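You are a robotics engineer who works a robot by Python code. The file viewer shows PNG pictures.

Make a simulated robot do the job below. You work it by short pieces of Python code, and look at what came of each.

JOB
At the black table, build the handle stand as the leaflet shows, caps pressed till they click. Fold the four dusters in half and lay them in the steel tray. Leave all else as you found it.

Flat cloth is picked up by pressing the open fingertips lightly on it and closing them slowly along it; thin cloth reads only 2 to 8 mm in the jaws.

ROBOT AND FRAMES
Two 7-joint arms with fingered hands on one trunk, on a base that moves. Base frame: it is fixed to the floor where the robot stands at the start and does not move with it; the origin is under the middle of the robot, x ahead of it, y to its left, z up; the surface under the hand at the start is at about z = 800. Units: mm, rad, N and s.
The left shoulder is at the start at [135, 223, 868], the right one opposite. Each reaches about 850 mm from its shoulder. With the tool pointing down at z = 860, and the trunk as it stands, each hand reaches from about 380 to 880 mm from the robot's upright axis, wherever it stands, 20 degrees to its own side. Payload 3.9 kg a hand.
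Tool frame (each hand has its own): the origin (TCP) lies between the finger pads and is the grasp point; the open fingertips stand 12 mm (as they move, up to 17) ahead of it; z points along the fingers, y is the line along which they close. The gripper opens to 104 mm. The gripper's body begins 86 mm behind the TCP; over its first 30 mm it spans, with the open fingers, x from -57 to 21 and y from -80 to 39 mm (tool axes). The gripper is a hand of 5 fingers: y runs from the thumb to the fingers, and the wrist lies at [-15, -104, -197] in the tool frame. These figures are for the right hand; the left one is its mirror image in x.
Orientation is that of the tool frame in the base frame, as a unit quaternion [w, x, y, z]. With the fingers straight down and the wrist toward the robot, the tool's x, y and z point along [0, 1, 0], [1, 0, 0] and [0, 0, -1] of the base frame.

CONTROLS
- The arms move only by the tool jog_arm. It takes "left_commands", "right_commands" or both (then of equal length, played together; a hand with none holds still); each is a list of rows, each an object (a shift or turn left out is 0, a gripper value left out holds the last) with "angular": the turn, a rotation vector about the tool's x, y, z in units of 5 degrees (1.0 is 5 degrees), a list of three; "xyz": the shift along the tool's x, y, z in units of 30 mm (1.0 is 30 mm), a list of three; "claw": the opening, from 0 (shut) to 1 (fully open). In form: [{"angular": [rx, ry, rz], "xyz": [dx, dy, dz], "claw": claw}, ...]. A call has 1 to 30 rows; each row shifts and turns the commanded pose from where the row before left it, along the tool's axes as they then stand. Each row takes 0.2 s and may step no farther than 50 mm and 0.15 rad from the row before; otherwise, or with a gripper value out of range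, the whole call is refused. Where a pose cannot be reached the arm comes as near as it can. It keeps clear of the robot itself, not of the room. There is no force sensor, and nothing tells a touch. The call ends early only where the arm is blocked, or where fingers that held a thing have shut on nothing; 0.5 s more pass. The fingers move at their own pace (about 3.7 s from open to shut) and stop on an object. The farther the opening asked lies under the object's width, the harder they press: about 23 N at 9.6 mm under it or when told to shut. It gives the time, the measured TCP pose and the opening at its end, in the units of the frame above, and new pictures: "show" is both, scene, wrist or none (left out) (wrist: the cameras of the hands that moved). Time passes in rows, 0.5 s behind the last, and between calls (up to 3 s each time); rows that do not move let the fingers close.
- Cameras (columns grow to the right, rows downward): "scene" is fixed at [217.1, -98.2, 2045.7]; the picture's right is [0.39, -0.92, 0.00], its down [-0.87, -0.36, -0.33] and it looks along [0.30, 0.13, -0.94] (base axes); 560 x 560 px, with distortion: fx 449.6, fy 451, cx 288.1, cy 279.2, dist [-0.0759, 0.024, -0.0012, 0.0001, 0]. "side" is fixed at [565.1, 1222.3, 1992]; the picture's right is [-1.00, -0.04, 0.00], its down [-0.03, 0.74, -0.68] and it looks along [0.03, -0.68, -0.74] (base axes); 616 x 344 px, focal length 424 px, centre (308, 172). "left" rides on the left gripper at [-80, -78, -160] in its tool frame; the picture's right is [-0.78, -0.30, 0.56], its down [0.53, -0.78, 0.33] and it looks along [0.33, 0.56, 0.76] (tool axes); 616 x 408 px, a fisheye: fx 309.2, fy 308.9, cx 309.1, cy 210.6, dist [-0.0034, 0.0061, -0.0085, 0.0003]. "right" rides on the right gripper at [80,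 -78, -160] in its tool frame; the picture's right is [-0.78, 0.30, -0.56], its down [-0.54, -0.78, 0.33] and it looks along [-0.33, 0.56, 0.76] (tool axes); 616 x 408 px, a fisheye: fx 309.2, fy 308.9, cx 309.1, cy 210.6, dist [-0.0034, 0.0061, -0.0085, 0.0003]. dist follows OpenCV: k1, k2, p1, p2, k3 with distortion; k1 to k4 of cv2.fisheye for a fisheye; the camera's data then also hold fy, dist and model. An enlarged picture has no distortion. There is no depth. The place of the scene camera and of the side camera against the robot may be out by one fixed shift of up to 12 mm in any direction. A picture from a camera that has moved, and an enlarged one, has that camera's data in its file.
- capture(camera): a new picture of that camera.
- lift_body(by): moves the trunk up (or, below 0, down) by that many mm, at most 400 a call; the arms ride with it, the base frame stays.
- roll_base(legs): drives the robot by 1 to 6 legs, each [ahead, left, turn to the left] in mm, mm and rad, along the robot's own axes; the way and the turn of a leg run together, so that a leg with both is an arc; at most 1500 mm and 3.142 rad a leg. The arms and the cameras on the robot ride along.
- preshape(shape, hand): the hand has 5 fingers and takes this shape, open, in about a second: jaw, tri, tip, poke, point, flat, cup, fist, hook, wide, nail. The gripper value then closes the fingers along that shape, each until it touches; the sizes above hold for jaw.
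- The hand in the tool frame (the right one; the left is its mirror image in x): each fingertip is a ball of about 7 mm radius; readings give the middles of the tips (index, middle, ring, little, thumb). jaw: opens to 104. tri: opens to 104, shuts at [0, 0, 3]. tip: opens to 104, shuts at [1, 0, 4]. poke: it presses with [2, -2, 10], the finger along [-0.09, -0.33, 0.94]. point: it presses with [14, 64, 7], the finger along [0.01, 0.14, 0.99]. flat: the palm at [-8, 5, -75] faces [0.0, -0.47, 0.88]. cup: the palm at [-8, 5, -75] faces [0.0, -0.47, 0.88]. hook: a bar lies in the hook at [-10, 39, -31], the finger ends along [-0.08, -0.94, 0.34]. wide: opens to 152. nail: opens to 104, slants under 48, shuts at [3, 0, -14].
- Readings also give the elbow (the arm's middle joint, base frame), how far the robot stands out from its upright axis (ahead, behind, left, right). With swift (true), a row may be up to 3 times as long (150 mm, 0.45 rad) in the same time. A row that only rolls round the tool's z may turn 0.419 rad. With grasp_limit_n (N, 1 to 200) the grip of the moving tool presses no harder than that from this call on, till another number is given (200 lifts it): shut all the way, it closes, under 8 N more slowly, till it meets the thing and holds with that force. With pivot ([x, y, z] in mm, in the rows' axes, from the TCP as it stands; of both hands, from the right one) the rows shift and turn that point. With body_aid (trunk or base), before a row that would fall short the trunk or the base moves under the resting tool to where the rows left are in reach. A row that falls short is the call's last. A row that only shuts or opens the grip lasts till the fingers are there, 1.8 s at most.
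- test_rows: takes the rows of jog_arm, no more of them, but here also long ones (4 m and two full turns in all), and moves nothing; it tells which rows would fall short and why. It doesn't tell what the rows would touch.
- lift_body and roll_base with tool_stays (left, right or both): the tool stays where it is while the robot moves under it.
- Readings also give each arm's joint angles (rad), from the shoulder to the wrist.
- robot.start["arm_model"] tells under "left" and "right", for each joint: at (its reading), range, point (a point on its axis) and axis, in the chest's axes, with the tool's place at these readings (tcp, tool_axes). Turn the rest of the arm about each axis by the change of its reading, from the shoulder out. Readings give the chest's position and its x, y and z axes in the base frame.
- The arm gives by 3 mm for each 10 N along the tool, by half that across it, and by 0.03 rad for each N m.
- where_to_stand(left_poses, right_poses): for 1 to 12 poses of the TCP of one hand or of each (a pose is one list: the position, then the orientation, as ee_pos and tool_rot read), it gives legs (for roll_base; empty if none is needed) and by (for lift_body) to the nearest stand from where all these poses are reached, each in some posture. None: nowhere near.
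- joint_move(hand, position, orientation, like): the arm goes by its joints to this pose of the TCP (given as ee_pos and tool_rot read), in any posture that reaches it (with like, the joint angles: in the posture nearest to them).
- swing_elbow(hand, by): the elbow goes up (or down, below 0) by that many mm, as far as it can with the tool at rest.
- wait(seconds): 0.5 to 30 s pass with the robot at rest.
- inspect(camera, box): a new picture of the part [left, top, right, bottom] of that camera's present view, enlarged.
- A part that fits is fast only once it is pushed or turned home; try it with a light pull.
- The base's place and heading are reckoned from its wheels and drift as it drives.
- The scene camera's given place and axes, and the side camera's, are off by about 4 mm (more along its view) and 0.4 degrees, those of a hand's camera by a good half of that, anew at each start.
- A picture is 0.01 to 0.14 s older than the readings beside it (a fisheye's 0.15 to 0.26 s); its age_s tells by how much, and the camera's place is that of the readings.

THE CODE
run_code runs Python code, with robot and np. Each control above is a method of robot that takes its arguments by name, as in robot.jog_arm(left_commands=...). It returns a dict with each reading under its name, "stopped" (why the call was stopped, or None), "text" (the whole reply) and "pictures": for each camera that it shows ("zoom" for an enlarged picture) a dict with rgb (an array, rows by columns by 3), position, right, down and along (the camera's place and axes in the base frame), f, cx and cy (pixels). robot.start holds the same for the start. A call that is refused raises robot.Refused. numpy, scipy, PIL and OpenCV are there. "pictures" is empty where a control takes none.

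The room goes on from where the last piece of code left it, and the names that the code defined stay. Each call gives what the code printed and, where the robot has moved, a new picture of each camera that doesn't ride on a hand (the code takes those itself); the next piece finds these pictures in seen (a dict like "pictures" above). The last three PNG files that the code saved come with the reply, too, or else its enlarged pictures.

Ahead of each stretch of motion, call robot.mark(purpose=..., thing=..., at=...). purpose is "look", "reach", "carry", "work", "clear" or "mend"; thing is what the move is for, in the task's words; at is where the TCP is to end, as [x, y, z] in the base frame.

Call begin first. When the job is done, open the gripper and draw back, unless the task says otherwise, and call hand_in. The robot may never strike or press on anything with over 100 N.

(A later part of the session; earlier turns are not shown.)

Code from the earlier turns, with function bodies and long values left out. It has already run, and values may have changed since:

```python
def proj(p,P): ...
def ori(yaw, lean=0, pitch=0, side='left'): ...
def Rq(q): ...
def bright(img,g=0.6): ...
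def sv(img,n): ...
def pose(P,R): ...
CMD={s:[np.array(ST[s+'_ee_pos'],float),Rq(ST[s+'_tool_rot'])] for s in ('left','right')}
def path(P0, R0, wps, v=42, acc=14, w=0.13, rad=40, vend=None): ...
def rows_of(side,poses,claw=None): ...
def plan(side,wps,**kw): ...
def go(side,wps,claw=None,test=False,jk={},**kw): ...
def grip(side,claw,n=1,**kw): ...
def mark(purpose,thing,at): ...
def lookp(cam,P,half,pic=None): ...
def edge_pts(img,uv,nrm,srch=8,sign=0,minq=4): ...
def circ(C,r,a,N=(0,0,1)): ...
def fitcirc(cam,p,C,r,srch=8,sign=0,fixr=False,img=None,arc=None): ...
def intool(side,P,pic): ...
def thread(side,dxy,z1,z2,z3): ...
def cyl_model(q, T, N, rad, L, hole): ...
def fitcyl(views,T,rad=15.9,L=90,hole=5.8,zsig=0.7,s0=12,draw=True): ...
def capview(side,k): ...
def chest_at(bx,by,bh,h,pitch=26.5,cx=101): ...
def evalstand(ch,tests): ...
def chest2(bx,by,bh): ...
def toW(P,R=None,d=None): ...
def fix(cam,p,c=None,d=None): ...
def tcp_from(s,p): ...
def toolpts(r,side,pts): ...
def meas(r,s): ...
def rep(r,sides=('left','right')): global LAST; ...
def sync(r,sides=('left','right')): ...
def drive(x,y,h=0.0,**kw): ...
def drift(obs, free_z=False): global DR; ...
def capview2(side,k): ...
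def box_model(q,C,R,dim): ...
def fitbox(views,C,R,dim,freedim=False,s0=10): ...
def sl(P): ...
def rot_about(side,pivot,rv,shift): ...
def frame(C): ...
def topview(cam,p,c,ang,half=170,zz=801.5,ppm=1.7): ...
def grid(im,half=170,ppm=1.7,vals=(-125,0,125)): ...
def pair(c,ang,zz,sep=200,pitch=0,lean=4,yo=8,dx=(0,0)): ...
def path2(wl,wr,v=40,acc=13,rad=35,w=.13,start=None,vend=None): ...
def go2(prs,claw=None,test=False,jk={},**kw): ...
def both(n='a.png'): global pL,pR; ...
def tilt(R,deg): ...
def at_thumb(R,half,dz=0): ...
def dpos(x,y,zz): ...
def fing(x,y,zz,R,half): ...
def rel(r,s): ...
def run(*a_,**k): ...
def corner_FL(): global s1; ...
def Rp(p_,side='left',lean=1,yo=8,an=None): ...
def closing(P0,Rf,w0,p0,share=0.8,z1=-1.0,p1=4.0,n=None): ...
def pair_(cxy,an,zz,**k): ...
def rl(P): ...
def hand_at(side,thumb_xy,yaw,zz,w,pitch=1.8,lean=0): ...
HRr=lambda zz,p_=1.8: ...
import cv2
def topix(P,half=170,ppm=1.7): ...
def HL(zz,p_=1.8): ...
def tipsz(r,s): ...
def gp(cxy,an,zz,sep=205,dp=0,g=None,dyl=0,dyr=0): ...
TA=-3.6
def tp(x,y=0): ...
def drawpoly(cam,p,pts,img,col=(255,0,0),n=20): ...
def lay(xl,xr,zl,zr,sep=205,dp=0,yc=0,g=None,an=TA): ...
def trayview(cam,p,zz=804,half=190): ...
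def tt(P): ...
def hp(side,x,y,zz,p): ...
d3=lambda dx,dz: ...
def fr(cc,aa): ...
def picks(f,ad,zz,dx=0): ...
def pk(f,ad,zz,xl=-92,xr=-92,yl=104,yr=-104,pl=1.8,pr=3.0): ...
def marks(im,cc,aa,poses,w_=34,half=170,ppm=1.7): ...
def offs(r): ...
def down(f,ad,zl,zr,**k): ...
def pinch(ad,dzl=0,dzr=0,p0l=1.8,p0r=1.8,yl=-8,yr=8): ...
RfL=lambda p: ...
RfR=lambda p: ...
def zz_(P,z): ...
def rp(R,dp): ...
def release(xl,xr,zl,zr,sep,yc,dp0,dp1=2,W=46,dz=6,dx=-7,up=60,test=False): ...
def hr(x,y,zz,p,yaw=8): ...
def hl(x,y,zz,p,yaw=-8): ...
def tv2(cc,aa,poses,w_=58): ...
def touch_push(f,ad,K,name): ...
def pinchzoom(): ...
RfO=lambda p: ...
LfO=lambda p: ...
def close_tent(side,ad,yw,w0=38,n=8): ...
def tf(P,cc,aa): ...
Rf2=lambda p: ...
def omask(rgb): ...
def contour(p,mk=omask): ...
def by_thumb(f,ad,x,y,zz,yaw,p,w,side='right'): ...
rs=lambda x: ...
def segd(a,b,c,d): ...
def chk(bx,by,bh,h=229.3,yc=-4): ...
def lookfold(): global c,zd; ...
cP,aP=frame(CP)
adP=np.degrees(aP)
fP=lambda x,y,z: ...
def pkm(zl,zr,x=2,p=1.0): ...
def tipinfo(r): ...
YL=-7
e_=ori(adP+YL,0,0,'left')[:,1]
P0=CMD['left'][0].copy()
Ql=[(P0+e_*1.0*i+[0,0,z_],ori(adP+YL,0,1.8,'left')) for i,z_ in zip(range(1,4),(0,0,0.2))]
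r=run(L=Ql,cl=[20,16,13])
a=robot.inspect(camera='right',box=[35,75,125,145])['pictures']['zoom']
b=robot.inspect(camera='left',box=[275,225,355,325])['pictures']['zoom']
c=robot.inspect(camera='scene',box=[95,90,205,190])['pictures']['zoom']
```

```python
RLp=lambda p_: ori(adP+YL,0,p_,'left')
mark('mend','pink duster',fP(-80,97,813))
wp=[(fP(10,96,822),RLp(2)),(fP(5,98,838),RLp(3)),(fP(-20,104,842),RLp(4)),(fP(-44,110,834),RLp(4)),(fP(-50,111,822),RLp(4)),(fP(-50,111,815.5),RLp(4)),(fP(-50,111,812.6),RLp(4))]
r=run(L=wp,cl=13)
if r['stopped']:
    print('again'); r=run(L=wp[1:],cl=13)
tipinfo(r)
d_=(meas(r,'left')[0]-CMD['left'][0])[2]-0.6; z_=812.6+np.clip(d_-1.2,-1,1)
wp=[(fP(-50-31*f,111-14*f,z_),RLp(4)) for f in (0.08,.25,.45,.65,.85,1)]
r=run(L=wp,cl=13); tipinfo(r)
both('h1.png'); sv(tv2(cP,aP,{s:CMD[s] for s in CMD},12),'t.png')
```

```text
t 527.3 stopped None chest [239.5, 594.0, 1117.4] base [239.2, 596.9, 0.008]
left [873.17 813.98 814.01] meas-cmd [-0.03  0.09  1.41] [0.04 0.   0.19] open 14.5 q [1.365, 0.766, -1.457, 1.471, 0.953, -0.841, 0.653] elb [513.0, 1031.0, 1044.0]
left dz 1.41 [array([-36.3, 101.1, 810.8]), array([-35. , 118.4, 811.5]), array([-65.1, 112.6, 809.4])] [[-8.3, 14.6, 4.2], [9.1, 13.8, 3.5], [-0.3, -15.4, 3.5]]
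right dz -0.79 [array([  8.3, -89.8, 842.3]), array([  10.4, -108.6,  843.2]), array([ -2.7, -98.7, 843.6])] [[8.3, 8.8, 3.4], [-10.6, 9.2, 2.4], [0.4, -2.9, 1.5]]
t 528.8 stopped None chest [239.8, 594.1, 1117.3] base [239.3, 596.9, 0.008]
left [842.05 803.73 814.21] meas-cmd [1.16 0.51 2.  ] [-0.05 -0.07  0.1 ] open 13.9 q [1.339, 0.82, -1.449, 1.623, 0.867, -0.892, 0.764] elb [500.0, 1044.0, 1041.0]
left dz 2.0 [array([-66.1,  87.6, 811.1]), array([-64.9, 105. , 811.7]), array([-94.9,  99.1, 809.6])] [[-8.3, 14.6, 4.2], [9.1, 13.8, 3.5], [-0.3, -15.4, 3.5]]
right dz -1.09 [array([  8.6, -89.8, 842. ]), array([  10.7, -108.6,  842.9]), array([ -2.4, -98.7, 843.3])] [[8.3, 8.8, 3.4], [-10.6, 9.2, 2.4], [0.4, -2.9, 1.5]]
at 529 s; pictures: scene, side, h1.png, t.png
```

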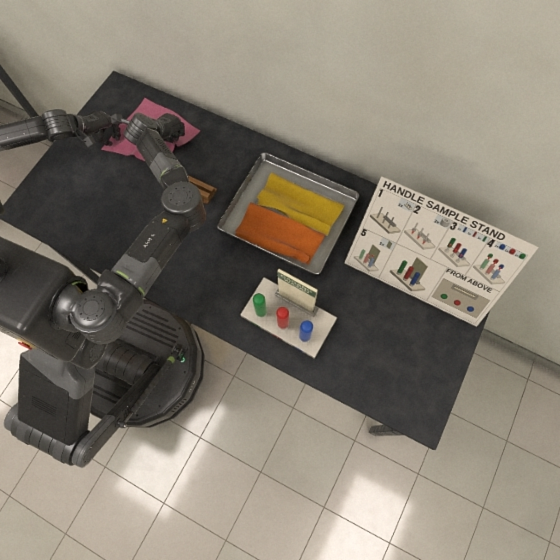

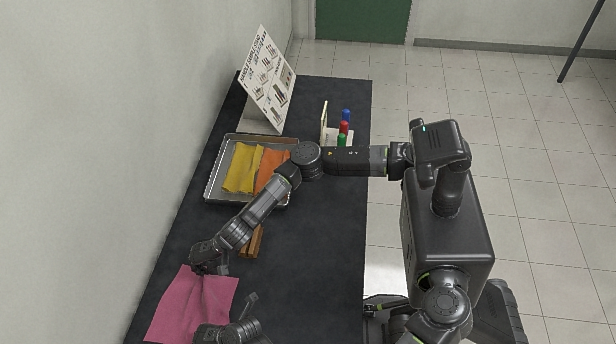

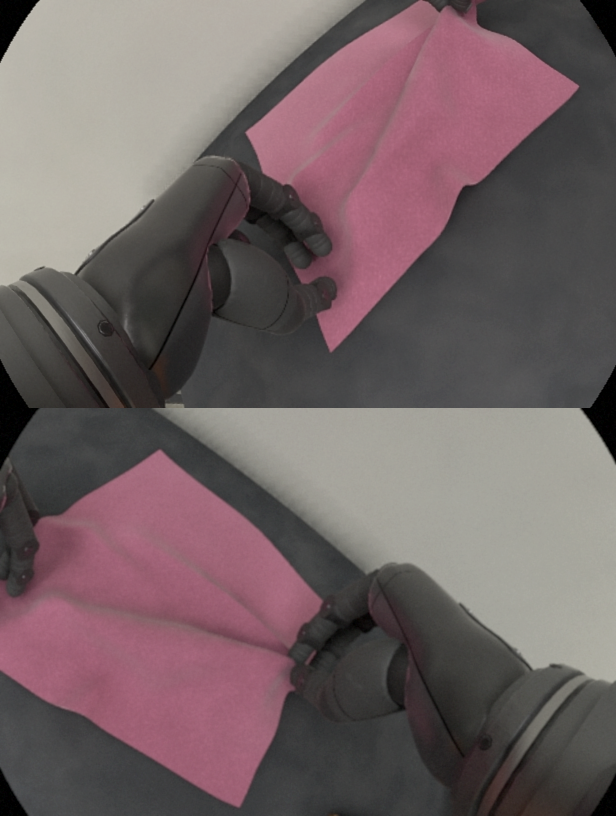

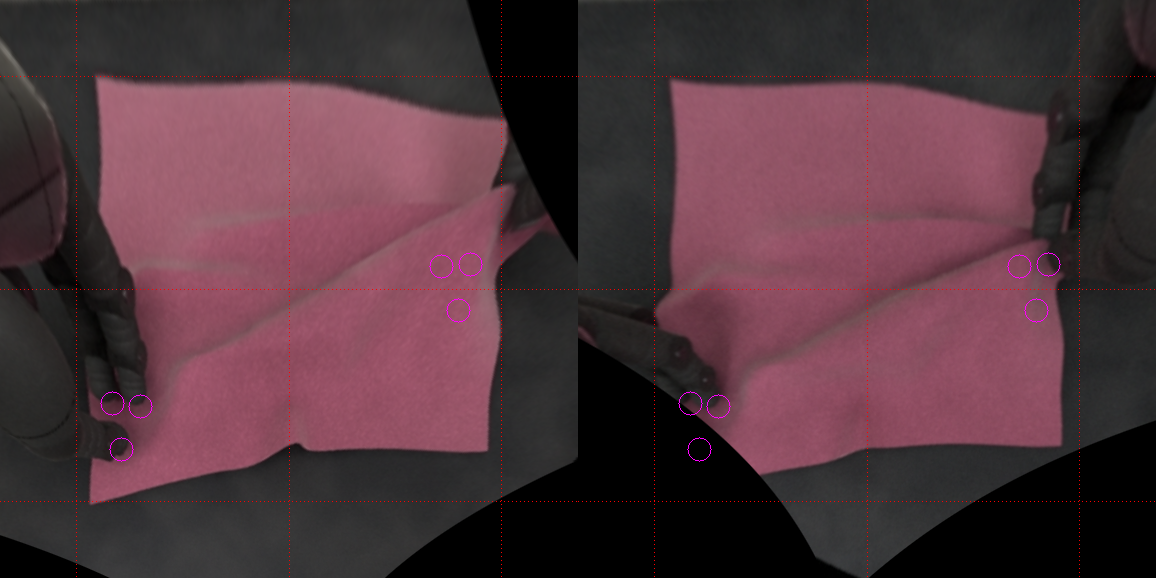

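```python
a=robot.inspect(camera='right',box=[0,60,160,220])['pictures']['zoom']
c=robot.inspect(camera='scene',box=[95,90,165,160])['pictures']['zoom']
sv(np.hstack([rs(a),rs(c)]),'z1.png'); print(a['rgb'].shape,c['rgb'].shape)
A_,C_=fix('right',a),fix('scene',c)
def draw(p,im,pts):
    im=im.copy()
    for P,col in pts:
        u,v=proj(p,np.array([P]))[0]; cv2.circle(im,(int(u),int(v)),3,col,-1)
    return im
pts=[(fP(x_,113,801.5),(0,255,0) if x_ else (255,255,0)) for x_ in range(-60,61,20)]
sv(np.hstack([cv2.resize(draw(A_,bright(a['rgb'],.8),pts),(600,600)),cv2.resize(draw(C_,bright(c['rgb'],.8),pts),(600,600))]),'z1.png')
```

```text
(616, 616, 3) (560, 560, 3)
Traceback (most recent call last):
  File "code241", line 11, in <module>
    sv(np.hstack([cv2.resize(draw(A_,bright(a['rgb'],.8),pts),(600,600)),cv2.resize(draw(C_,bright(c['rgb'],.8),pts),(600,600))]),'z1.png')
                             ~~~~^^^^^^^^^^^^^^^^^^^^^^^^^^^^
  File "code241", line 8, in draw
    u,v=proj(p,np.array([P]))[0]; cv2.circle(im,(int(u),int(v)),3,col,-1)
    ^^^
TypeError: cannot unpack non-iterable numpy.float64 object
at 529 s; pictures: z1.png
```

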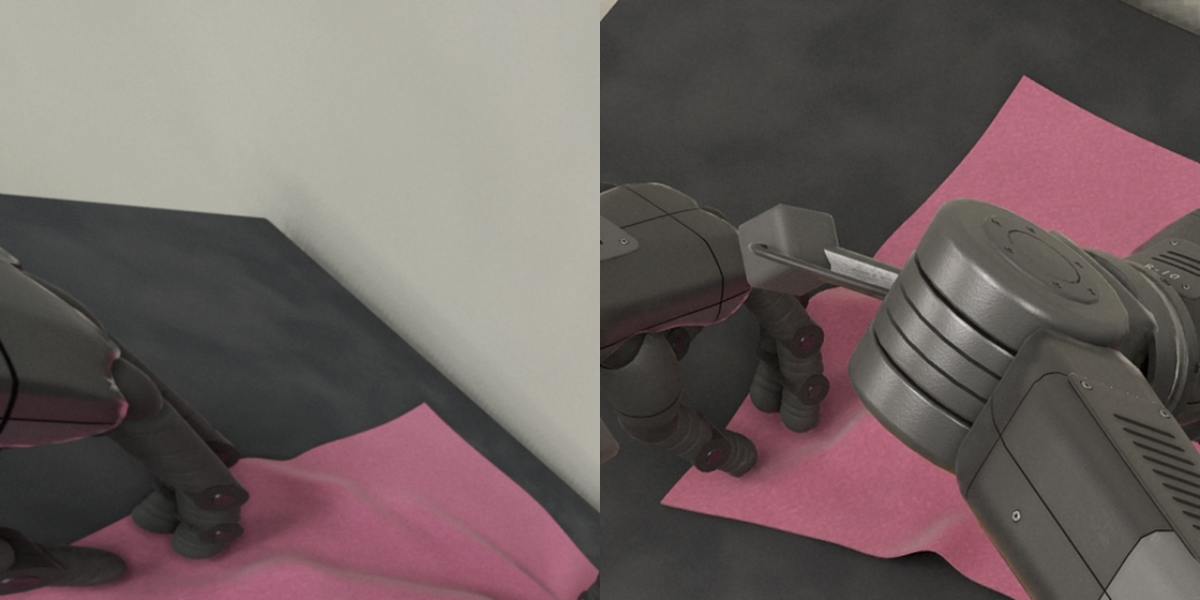

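```python
mark('reach','pink duster',fP(-1,94,813))
wp=[(fP(-81,97,818),RLp(4)),(fP(-76,97,828),RLp(3.5)),(fP(-58,96,834),RLp(3)),(fP(-34,95,834),RLp(2.4)),(fP(-14,94,831),RLp(2)),(fP(-6,94,825),RLp(1.7))]
r=run(L=wp,cl=[14,20,27,34,40,44]); tipinfo(r)
both('h1.png'); sv(tv2(cP,aP,dict(left=(fP(-1,94,813),RLp(1.7)),right=CMD['right']),44),'t.png')
a=robot.inspect(camera='right',box=[15,70,135,160])['pictures']['zoom']
b=robot.inspect(camera='left',box=[265,195,395,345])['pictures']['zoom']
sv(np.hstack([rs(a),rs(b)]),'z1.png')
```

```text
t 530.5 stopped None chest [240.4, 593.9, 1117.1] base [239.2, 596.9, 0.008]
left [915.44 792.81 824.71] meas-cmd [ 0.27  0.45 -0.29] [-0.05 -0.01  0.03] open 41.6 q [1.419, 0.604, -1.447, 1.229, 1.073, -0.876, 0.513] elb [548.0, 988.0, 1049.0]
left dz -0.29 [array([ 22.3,  83.7, 821.5]), array([ 24. ,  99.8, 822.2]), array([-35. ,  98. , 821.5])] [[-7.3, 29.0, 4.1], [8.9, 28.8, 3.4], [-0.1, -29.6, 2.3]]
right dz -1.09 [array([  8.7, -89.6, 842. ]), array([  10.8, -108.4,  842.9]), array([ -2.3, -98.5, 843.3])] [[8.3, 8.8, 3.4], [-10.6, 9.2, 2.4], [0.4, -2.9, 1.5]]
at 530 s; pictures: scene, side, h1.png, t.png, z1.png
```

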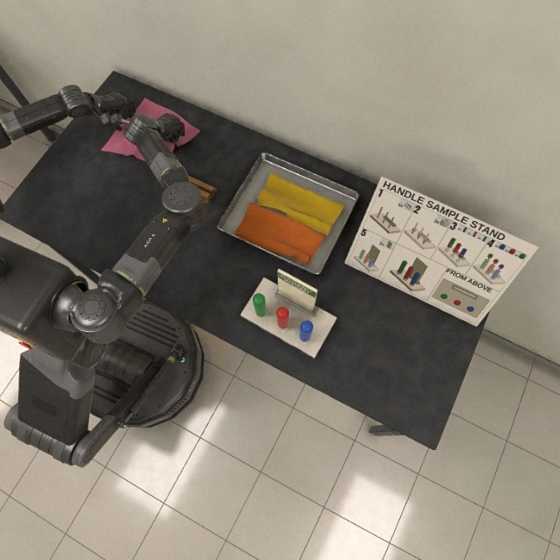

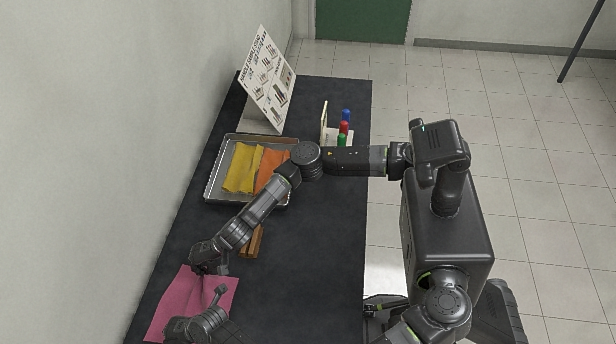

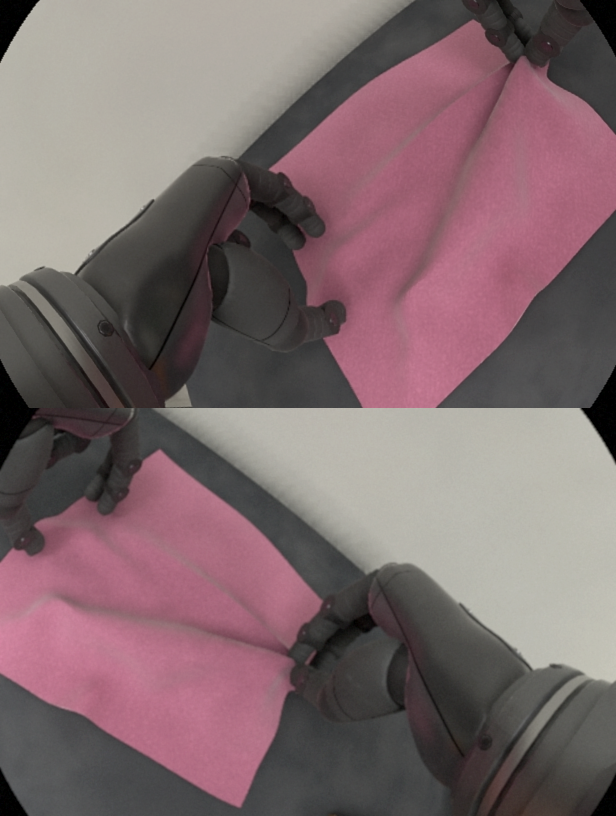

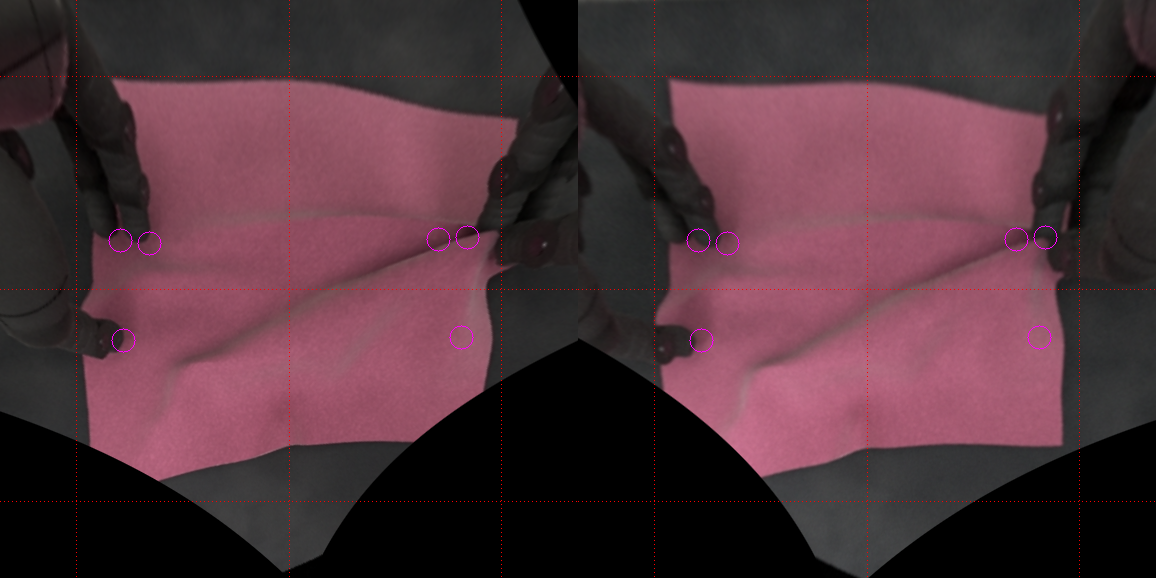

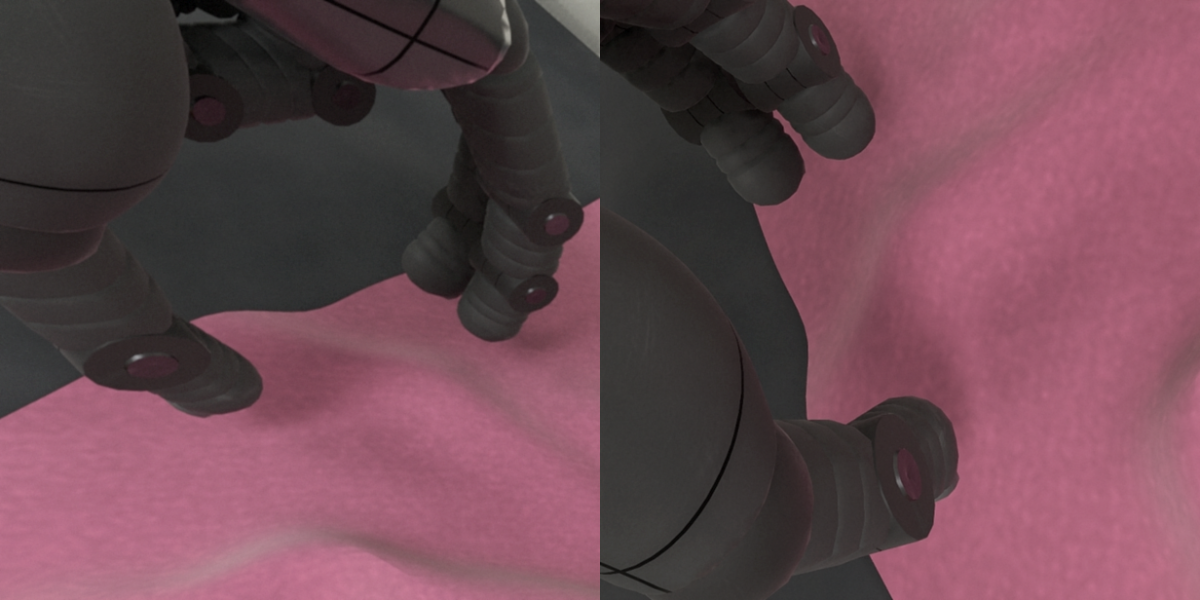

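```python
wp=[(fP(x_,95,z_),RLp(1.7)) for x_,z_ in((-4,820),(-2.5,816),(-1.5,813.3),(-1,811.9))]
r=run(L=wp,cl=[47,50,50,50]); tipinfo(r)
P0=CMD['left'][0].copy()
mark('work','pink duster',P0+e_*10)
Ql=[(P0+e_*1.6*i,RLp(1.7)) for i in range(1,7)]
r=run(L=Ql,cl=[50-4*i for i in range(1,7)]); tipinfo(r)
both('h1.png'); sv(tv2(cP,aP,{s:CMD[s] for s in CMD},26),'t.png')
a=robot.inspect(camera='right',box=[15,70,135,160])['pictures']['zoom']
b=robot.inspect(camera='left',box=[265,205,375,335])['pictures']['zoom']
sv(np.hstack([rs(a),rs(b)]),'z1.png')
```

```text
t 531.5 stopped None chest [239.8, 593.6, 1117.2] base [239.2, 596.9, 0.008]
left [920.04 792.51 813.91] meas-cmd [-0.21 -0.32  2.01] [-0.05 -0.01  0.03] open 49.8 q [1.403, 0.583, -1.445, 1.185, 1.075, -0.852, 0.49] elb [550.0, 982.0, 1044.0]
left dz 2.01 [array([ 29.5,  83. , 811.4]), array([ 31.6,  99.4, 810.8]), array([-34.9,  98.2, 809.8])] [[-7.8, 31.7, 3.5], [8.7, 31.8, 4.1], [-0.5, -34.0, 3.1]]
right dz -0.89 [array([  8.8, -90.1, 842.2]), array([  10.9, -108.9,  843.1]), array([ -2.2, -99. , 843.5])] [[8.3, 8.8, 3.4], [-10.6, 9.2, 2.4], [0.4, -2.9, 1.5]]
t 533.2 stopped None chest [240.5, 593.8, 1117.1] base [239.3, 596.9, 0.008]
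left [929.83 790.69 812.11] meas-cmd [0.24 0.03 0.21] [0.06 0.23 0.03] open 30.4 q [1.405, 0.55, -1.44, 1.122, 1.094, -0.845, 0.454] elb [555.0, 972.0, 1043.0]
left dz 0.21 [array([ 25.2,  83.2, 809.4]), array([ 27.8, 101. , 810. ]), array([ -8.6,  95.9, 810.1])] [[-8.6, 17.6, 3.2], [9.4, 18.0, 2.6], [-0.1, -17.5, 1.6]]
right dz -1.49 [array([  9.1, -89.8, 841.6]), array([  11.2, -108.6,  842.5]), array([ -1.9, -98.7, 842.9])] [[8.3, 8.8, 3.4], [-10.6, 9.2, 2.4], [0.4, -2.9, 1.5]]
at 533 s; pictures: scene, side, h1.png, t.png, z1.png
```

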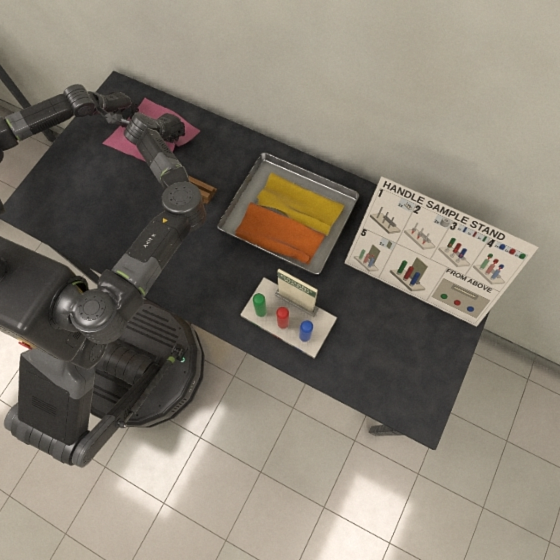

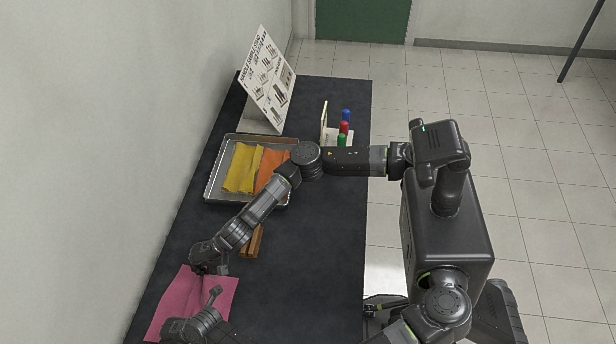

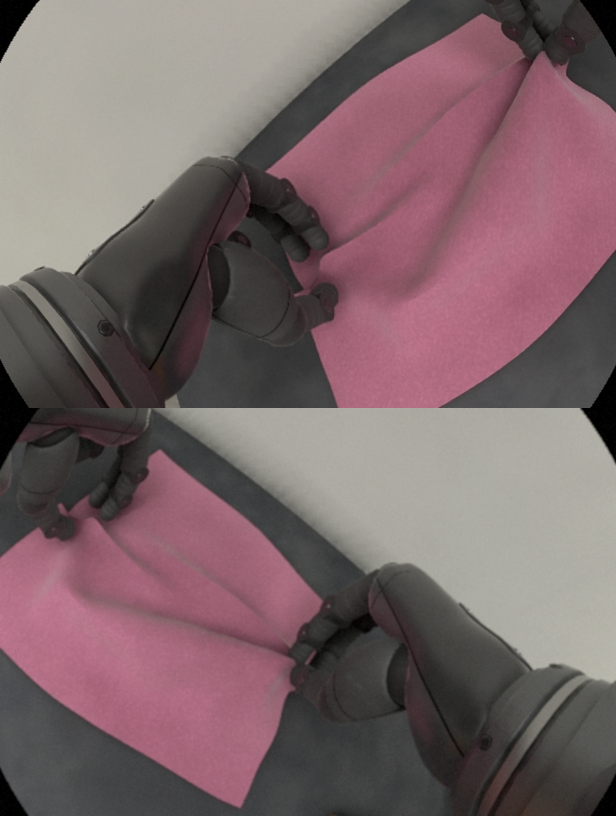

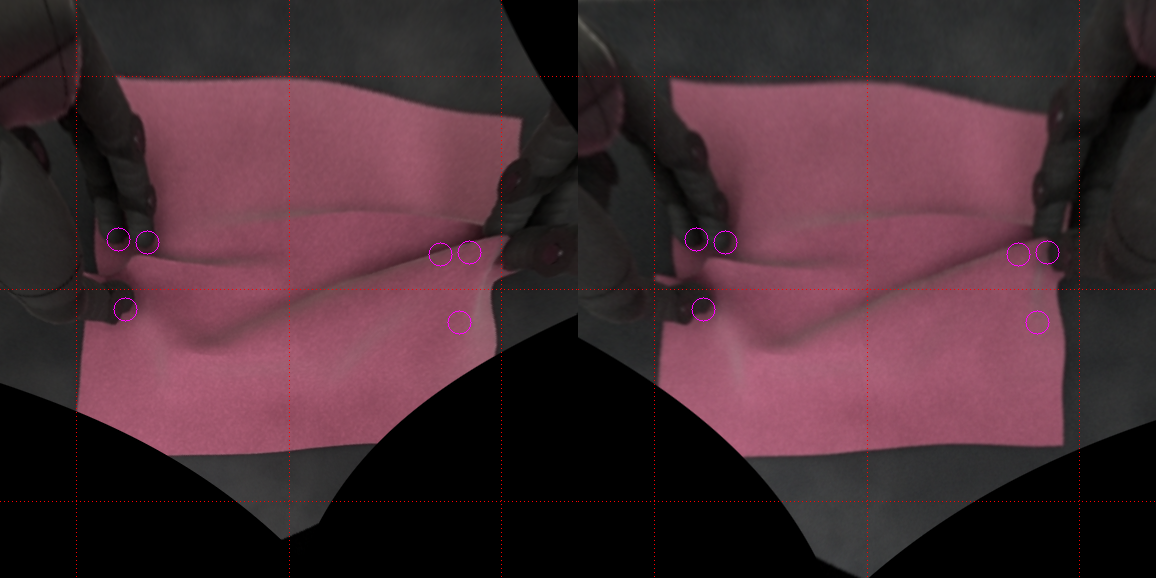

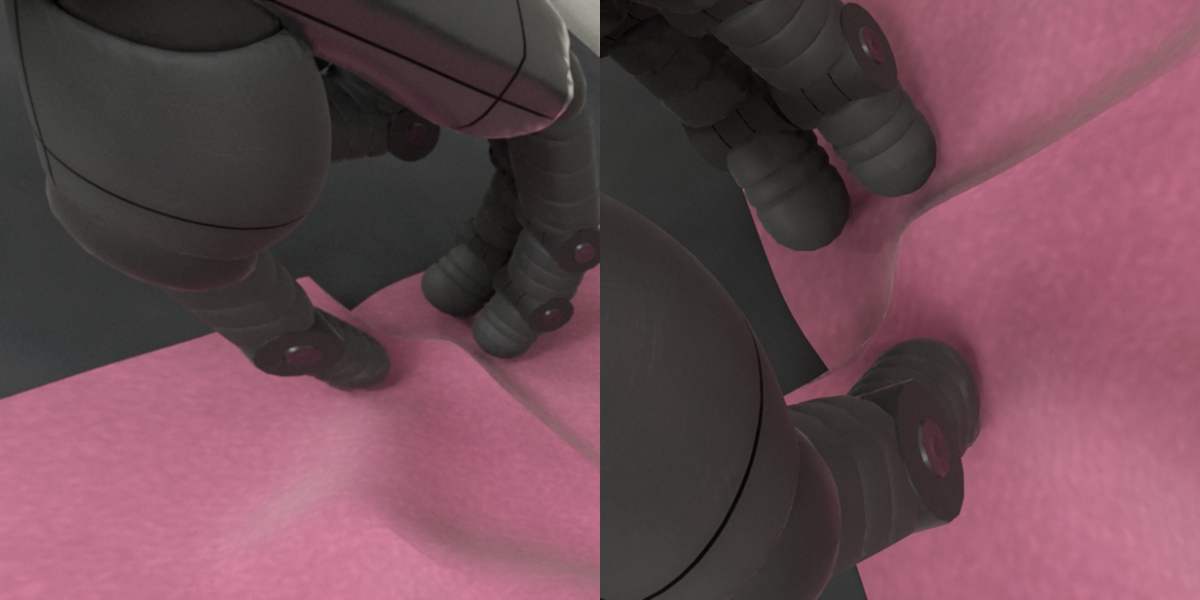

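```python
P0=CMD['left'][0].copy()
Ql=[(P0+e_*0.3*i+[0,0,z_],RLp(1.7+0.2*i)) for i,z_ in zip(range(1,7),(0.1,0.3,0.6,0.9,1.2,1.4))]
r=run(L=Ql+[Ql[-1]]*2,cl=[22,17.5,13,9,4.5,0,0,0]); tipinfo(r)
a=robot.inspect(camera='right',box=[15,70,135,160])['pictures']['zoom']
b=robot.inspect(camera='left',box=[265,205,375,335])['pictures']['zoom']
sv(np.hstack([rs(a),rs(b)]),'z1.png')
```

```text
t 535.6 stopped None chest [240.4, 593.8, 1117.1] base [239.2, 596.9, 0.008]
left [931.43 790.39 814.11] meas-cmd [0.08 0.13 0.81] [ 0.11  0.19 -0.06] open 4.6 q [1.401, 0.557, -1.436, 1.136, 1.075, -0.829, 0.469] elb [554.0, 974.0, 1042.0]
left dz 0.81 [array([ 18. ,  85.1, 810. ]), array([ 10.6, 105.7, 815. ]), array([ 10. ,  93.3, 815.5])] [[-7.6, 8.4, 4.5], [11.8, -1.2, -0.9], [-0.5, -0.3, -1.4]]
right dz -1.09 [array([  8.8, -89.8, 842. ]), array([  10.3, -108.3,  841.4]), array([ -2.2, -98.7, 843.3])] [[8.3, 8.8, 3.4], [-10.2, 8.6, 3.9], [0.4, -2.9, 1.5]]
at 536 s; pictures: scene, side, z1.png
```

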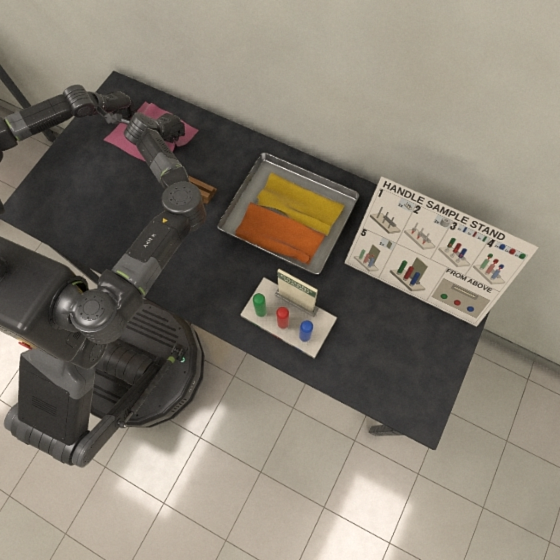

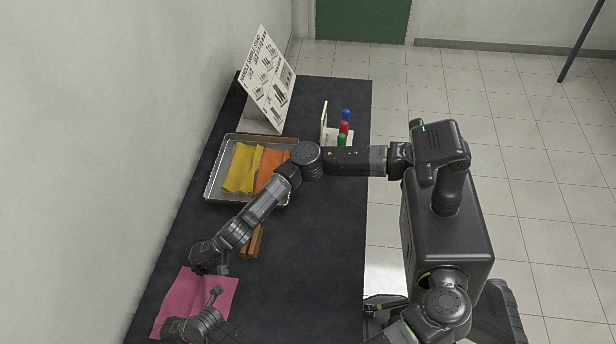

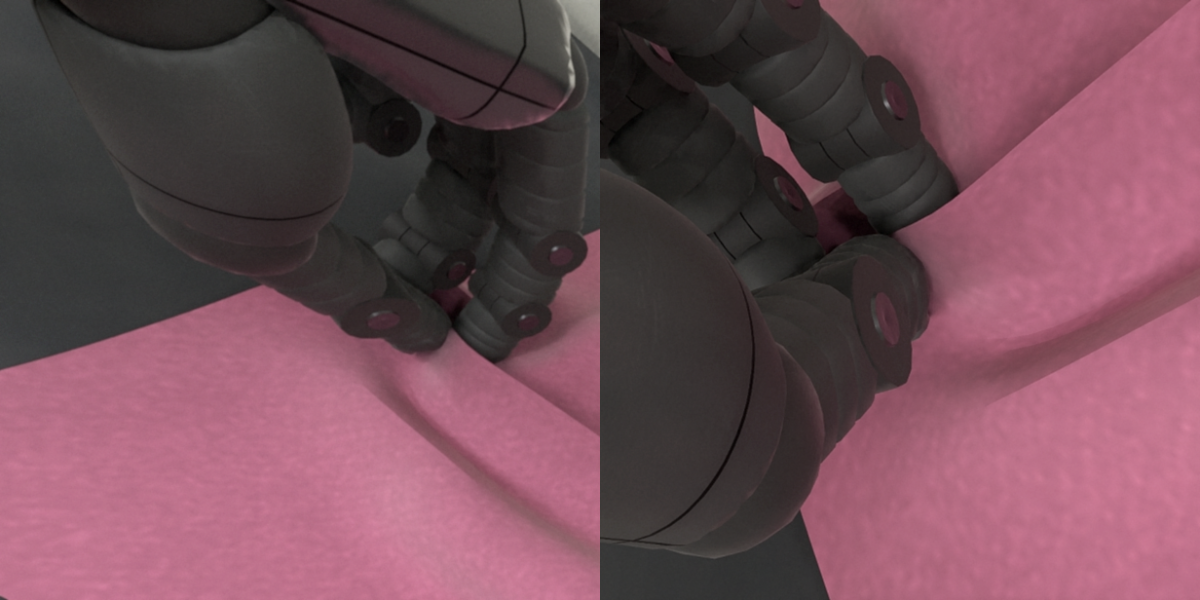

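```python
PL_,RL_=CMD['left']; xl,yl=tf(PL_,cP,aP)[:2]; print(xl,yl,tf(CMD['right'][0],cP,aP))
mark('carry','pink duster',fP(xl,yl,850))
Ql=[(fP(xl-dx,yl+dy,z_),RL_) for dx,dy,z_ in((0,0,817),(0,0.3,823),(1,0.6,831),(2,1,839),(3,1.3,846),(4,1.5,850))]
r=run(L=Ql,cl=0); tipinfo(r)
both('h1.png'); pinchzoom()
```

```text
10.3 93.6 [  1.  -98.4 846. ]
t 537.4 stopped None chest [240.5, 593.8, 1116.7] base [239.2, 596.9, 0.008]
left [927.54 792.59 850.21] meas-cmd [0.02 0.43 0.21] [0.11 0.2  0.03] open 0.3 q [1.466, 0.592, -1.442, 1.199, 1.107, -0.89, 0.482] elb [553.0, 984.0, 1061.0]
left dz 0.21 [array([ 15.9,  84.2, 845.7]), array([  4.5, 107.8, 851.6]), array([  7. ,  95.5, 851.6])] [[-10.1, 10.7, 5.0], [12.0, -3.2, -1.5], [0.1, 0.8, -1.4]]
right dz -1.09 [array([  8.8, -89.5, 842. ]), array([  10.4, -108. ,  841.4]), array([ -2.2, -98.4, 843.3])] [[8.3, 8.8, 3.4], [-10.2, 8.6, 3.9], [0.4, -2.9, 1.5]]
at 538 s; pictures: scene, side, h1.png, za.png
```

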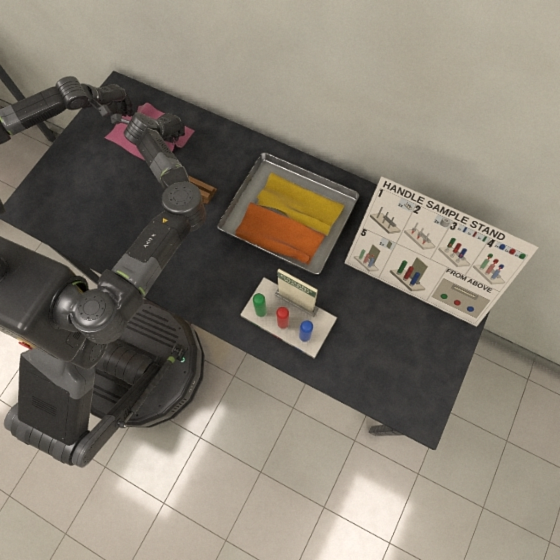

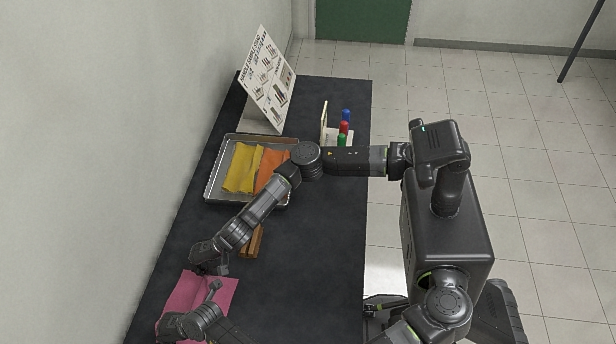

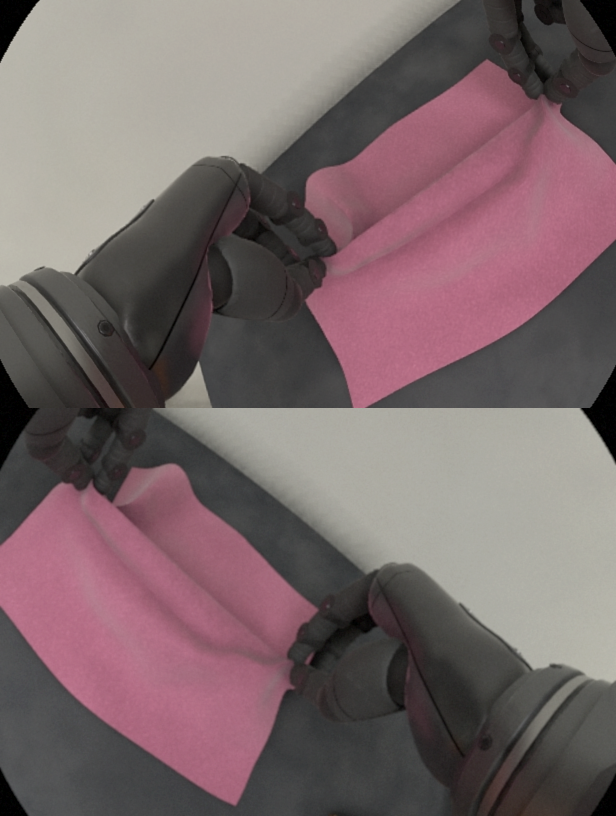

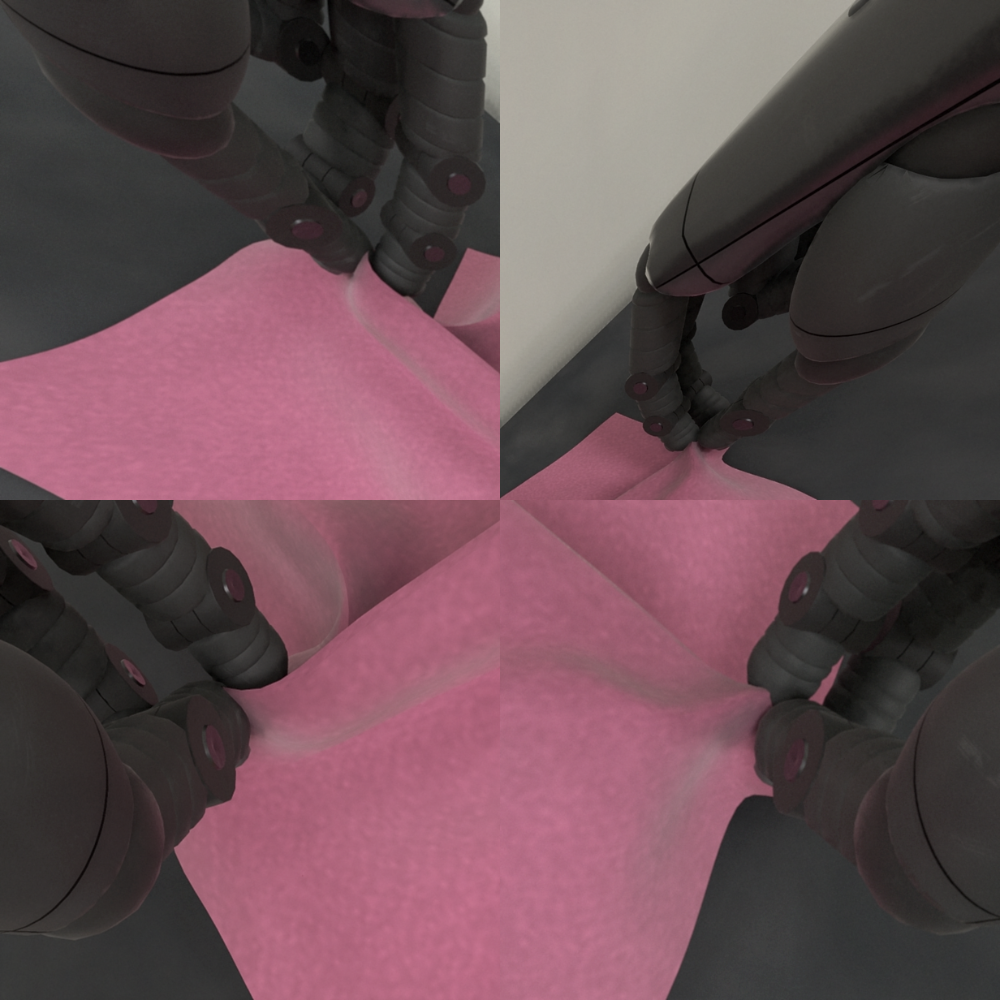

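```python
G=dict(yl=-7,yr=5,pl=3.0,pr=3.0,dzl=0,dzr=0); SEP=194
c0=(CMD['left'][0]+CMD['right'][0])[:2]/2; print(c0,np.linalg.norm(CMD['left'][0]-CMD['right'][0]))
prs=[gp(c0+[0,0],adP-1,900,SEP),gp(c0+[-8,-3],adP,965,SEP),gp((775,622),TA,1010,SEP)]
mark('carry','pink duster',prs[-1]['right'][0])
r=go2(prs,claw=0,v=26,acc=7,rad=30)
both('h1.png')
zd=robot.inspect(camera='side',box=[200,200,320,320])['pictures']['zoom']; sv(bright(zd['rgb'],.9),'z2.png')
```

```text
[914.71 696.23] 193.61389412952786
t 541.0 stopped None chest [239.5, 593.1, 1117.0] base [239.2, 596.9, 0.008]
left [ 780.91  718.54 1010.01] meas-cmd [-0.18 -0.27  0.01] [ 0.36 -0.05 -0.29] open 0.3 q [1.731, 0.714, -1.374, 1.878, 1.115, -1.389, 0.976] elb [534.0, 1017.0, 1136.0]
right [ 769.49  523.45 1008.81] meas-cmd [ 0.58 -1.74 -1.19] [0.11 0.41 0.21] open 4.6 q [1.817, 0.553, -1.477, 1.873, -2.059, 1.506, -1.85] elb [565.0, 216.0, 1160.0]
at 542 s; pictures: scene, side, h1.png, z2.png
```

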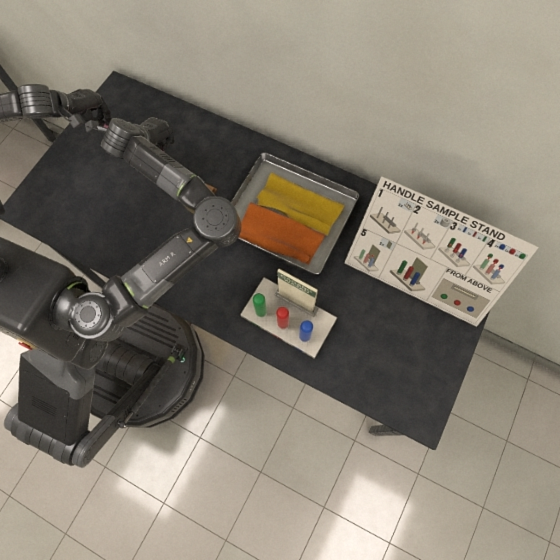

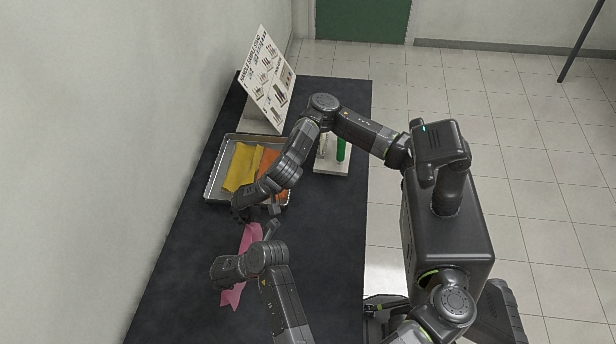

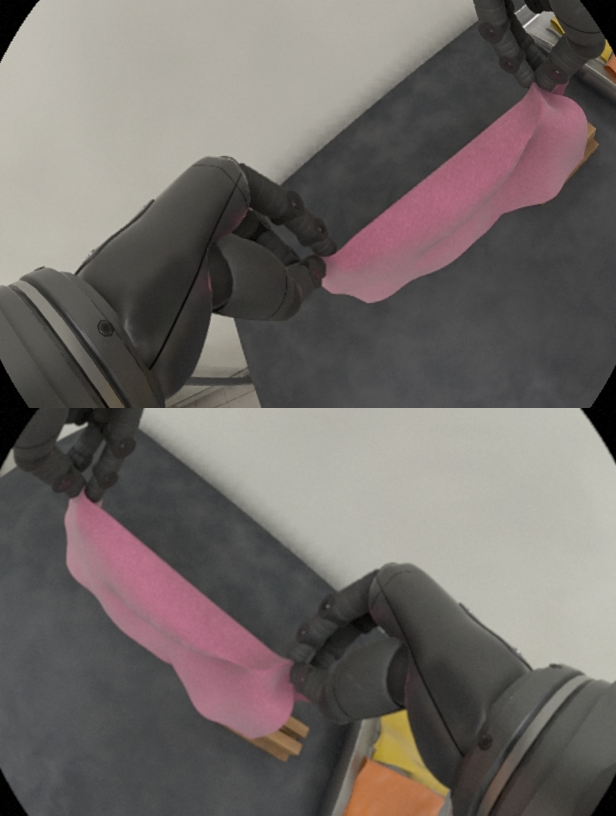

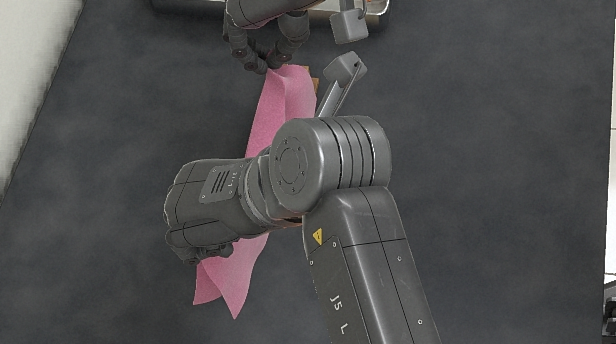

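```python
mark('carry','pink duster',np.r_[tp(-100,-97),1010])
r=drive(200,140,0)
print(tt(CMD['left'][0]),tt(CMD['right'][0]))
both('h1.png')
zs=robot.inspect(camera='scene',box=[215,160,335,280])['pictures']['zoom']
zd=robot.inspect(camera='side',box=[245,115,315,205])['pictures']['zoom']
sv(bright(zs['rgb'],.9),'z1.png'); sv(bright(zd['rgb'],.9),'z2.png')
```

```text
t 545.4 stopped None chest [199.4, 142.9, 1117.0] base [199.3, 142.8, -0.001]
left [ 740.86  263.7  1010.11] meas-cmd [0. 0. 0.] [0. 0. 0.] open 0.3 q [1.731, 0.714, -1.374, 1.878, 1.115, -1.391, 0.977] elb [497.0, 564.9, 1136.0]
right [ 727.94   68.82 1008.71] meas-cmd [0. 0. 0.] [0. 0. 0.] open 4.6 q [1.813, 0.56, -1.475, 1.878, -2.063, 1.501, -1.847] elb [521.0, -237.0, 1159.0]
[ -82.8  103.7 1010.1] [ -83.5  -91.6 1008.7]
at 546 s; pictures: scene, side, h1.png, z1.png, z2.png
```

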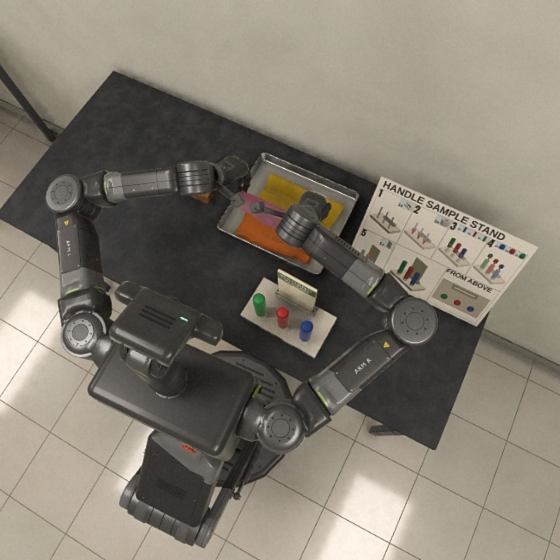

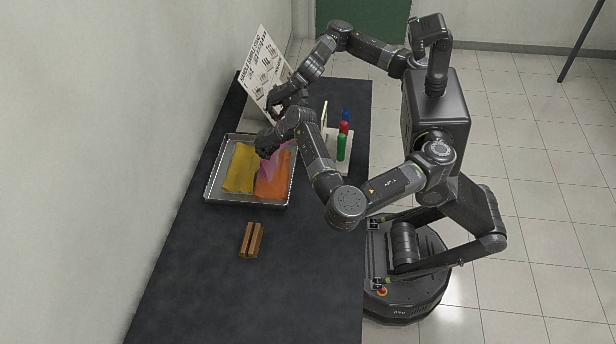

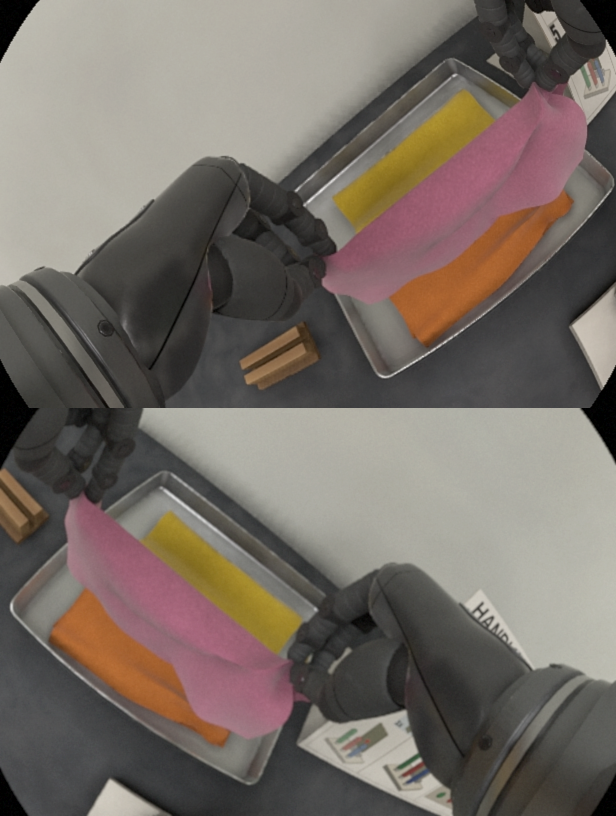

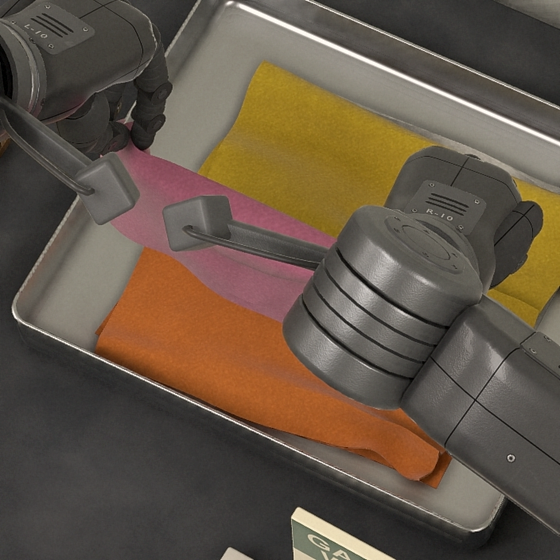

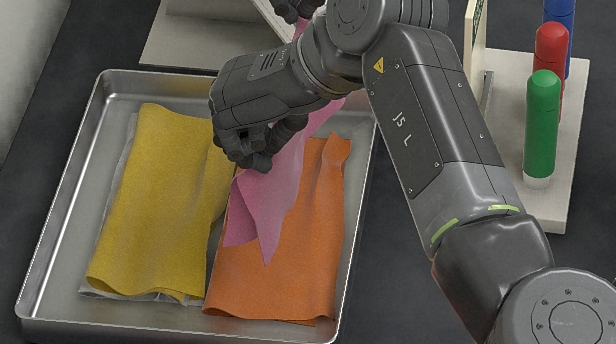

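```python
zd=robot.inspect(camera='side',box=[250,148,294,192])['pictures']['zoom']
a=robot.inspect(camera='right',box=[150,230,330,350])['pictures']['zoom']
b=robot.inspect(camera='left',box=[470,60,616,230])['pictures']['zoom']
a2=robot.inspect(camera='right',box=[40,70,180,250])['pictures']['zoom']
b2=robot.inspect(camera='left',box=[305,215,455,325])['pictures']['zoom']
sv(bright(zd['rgb'],.9),'z2.png')
sv(np.vstack([np.hstack([bright(a['rgb'],.9),bright(b['rgb'],.9)]),np.hstack([bright(a2['rgb'],.9),bright(b2['rgb'],.9)])]),'z1.png')
```

```text
at 546 s; pictures: z2.png, z1.png
```

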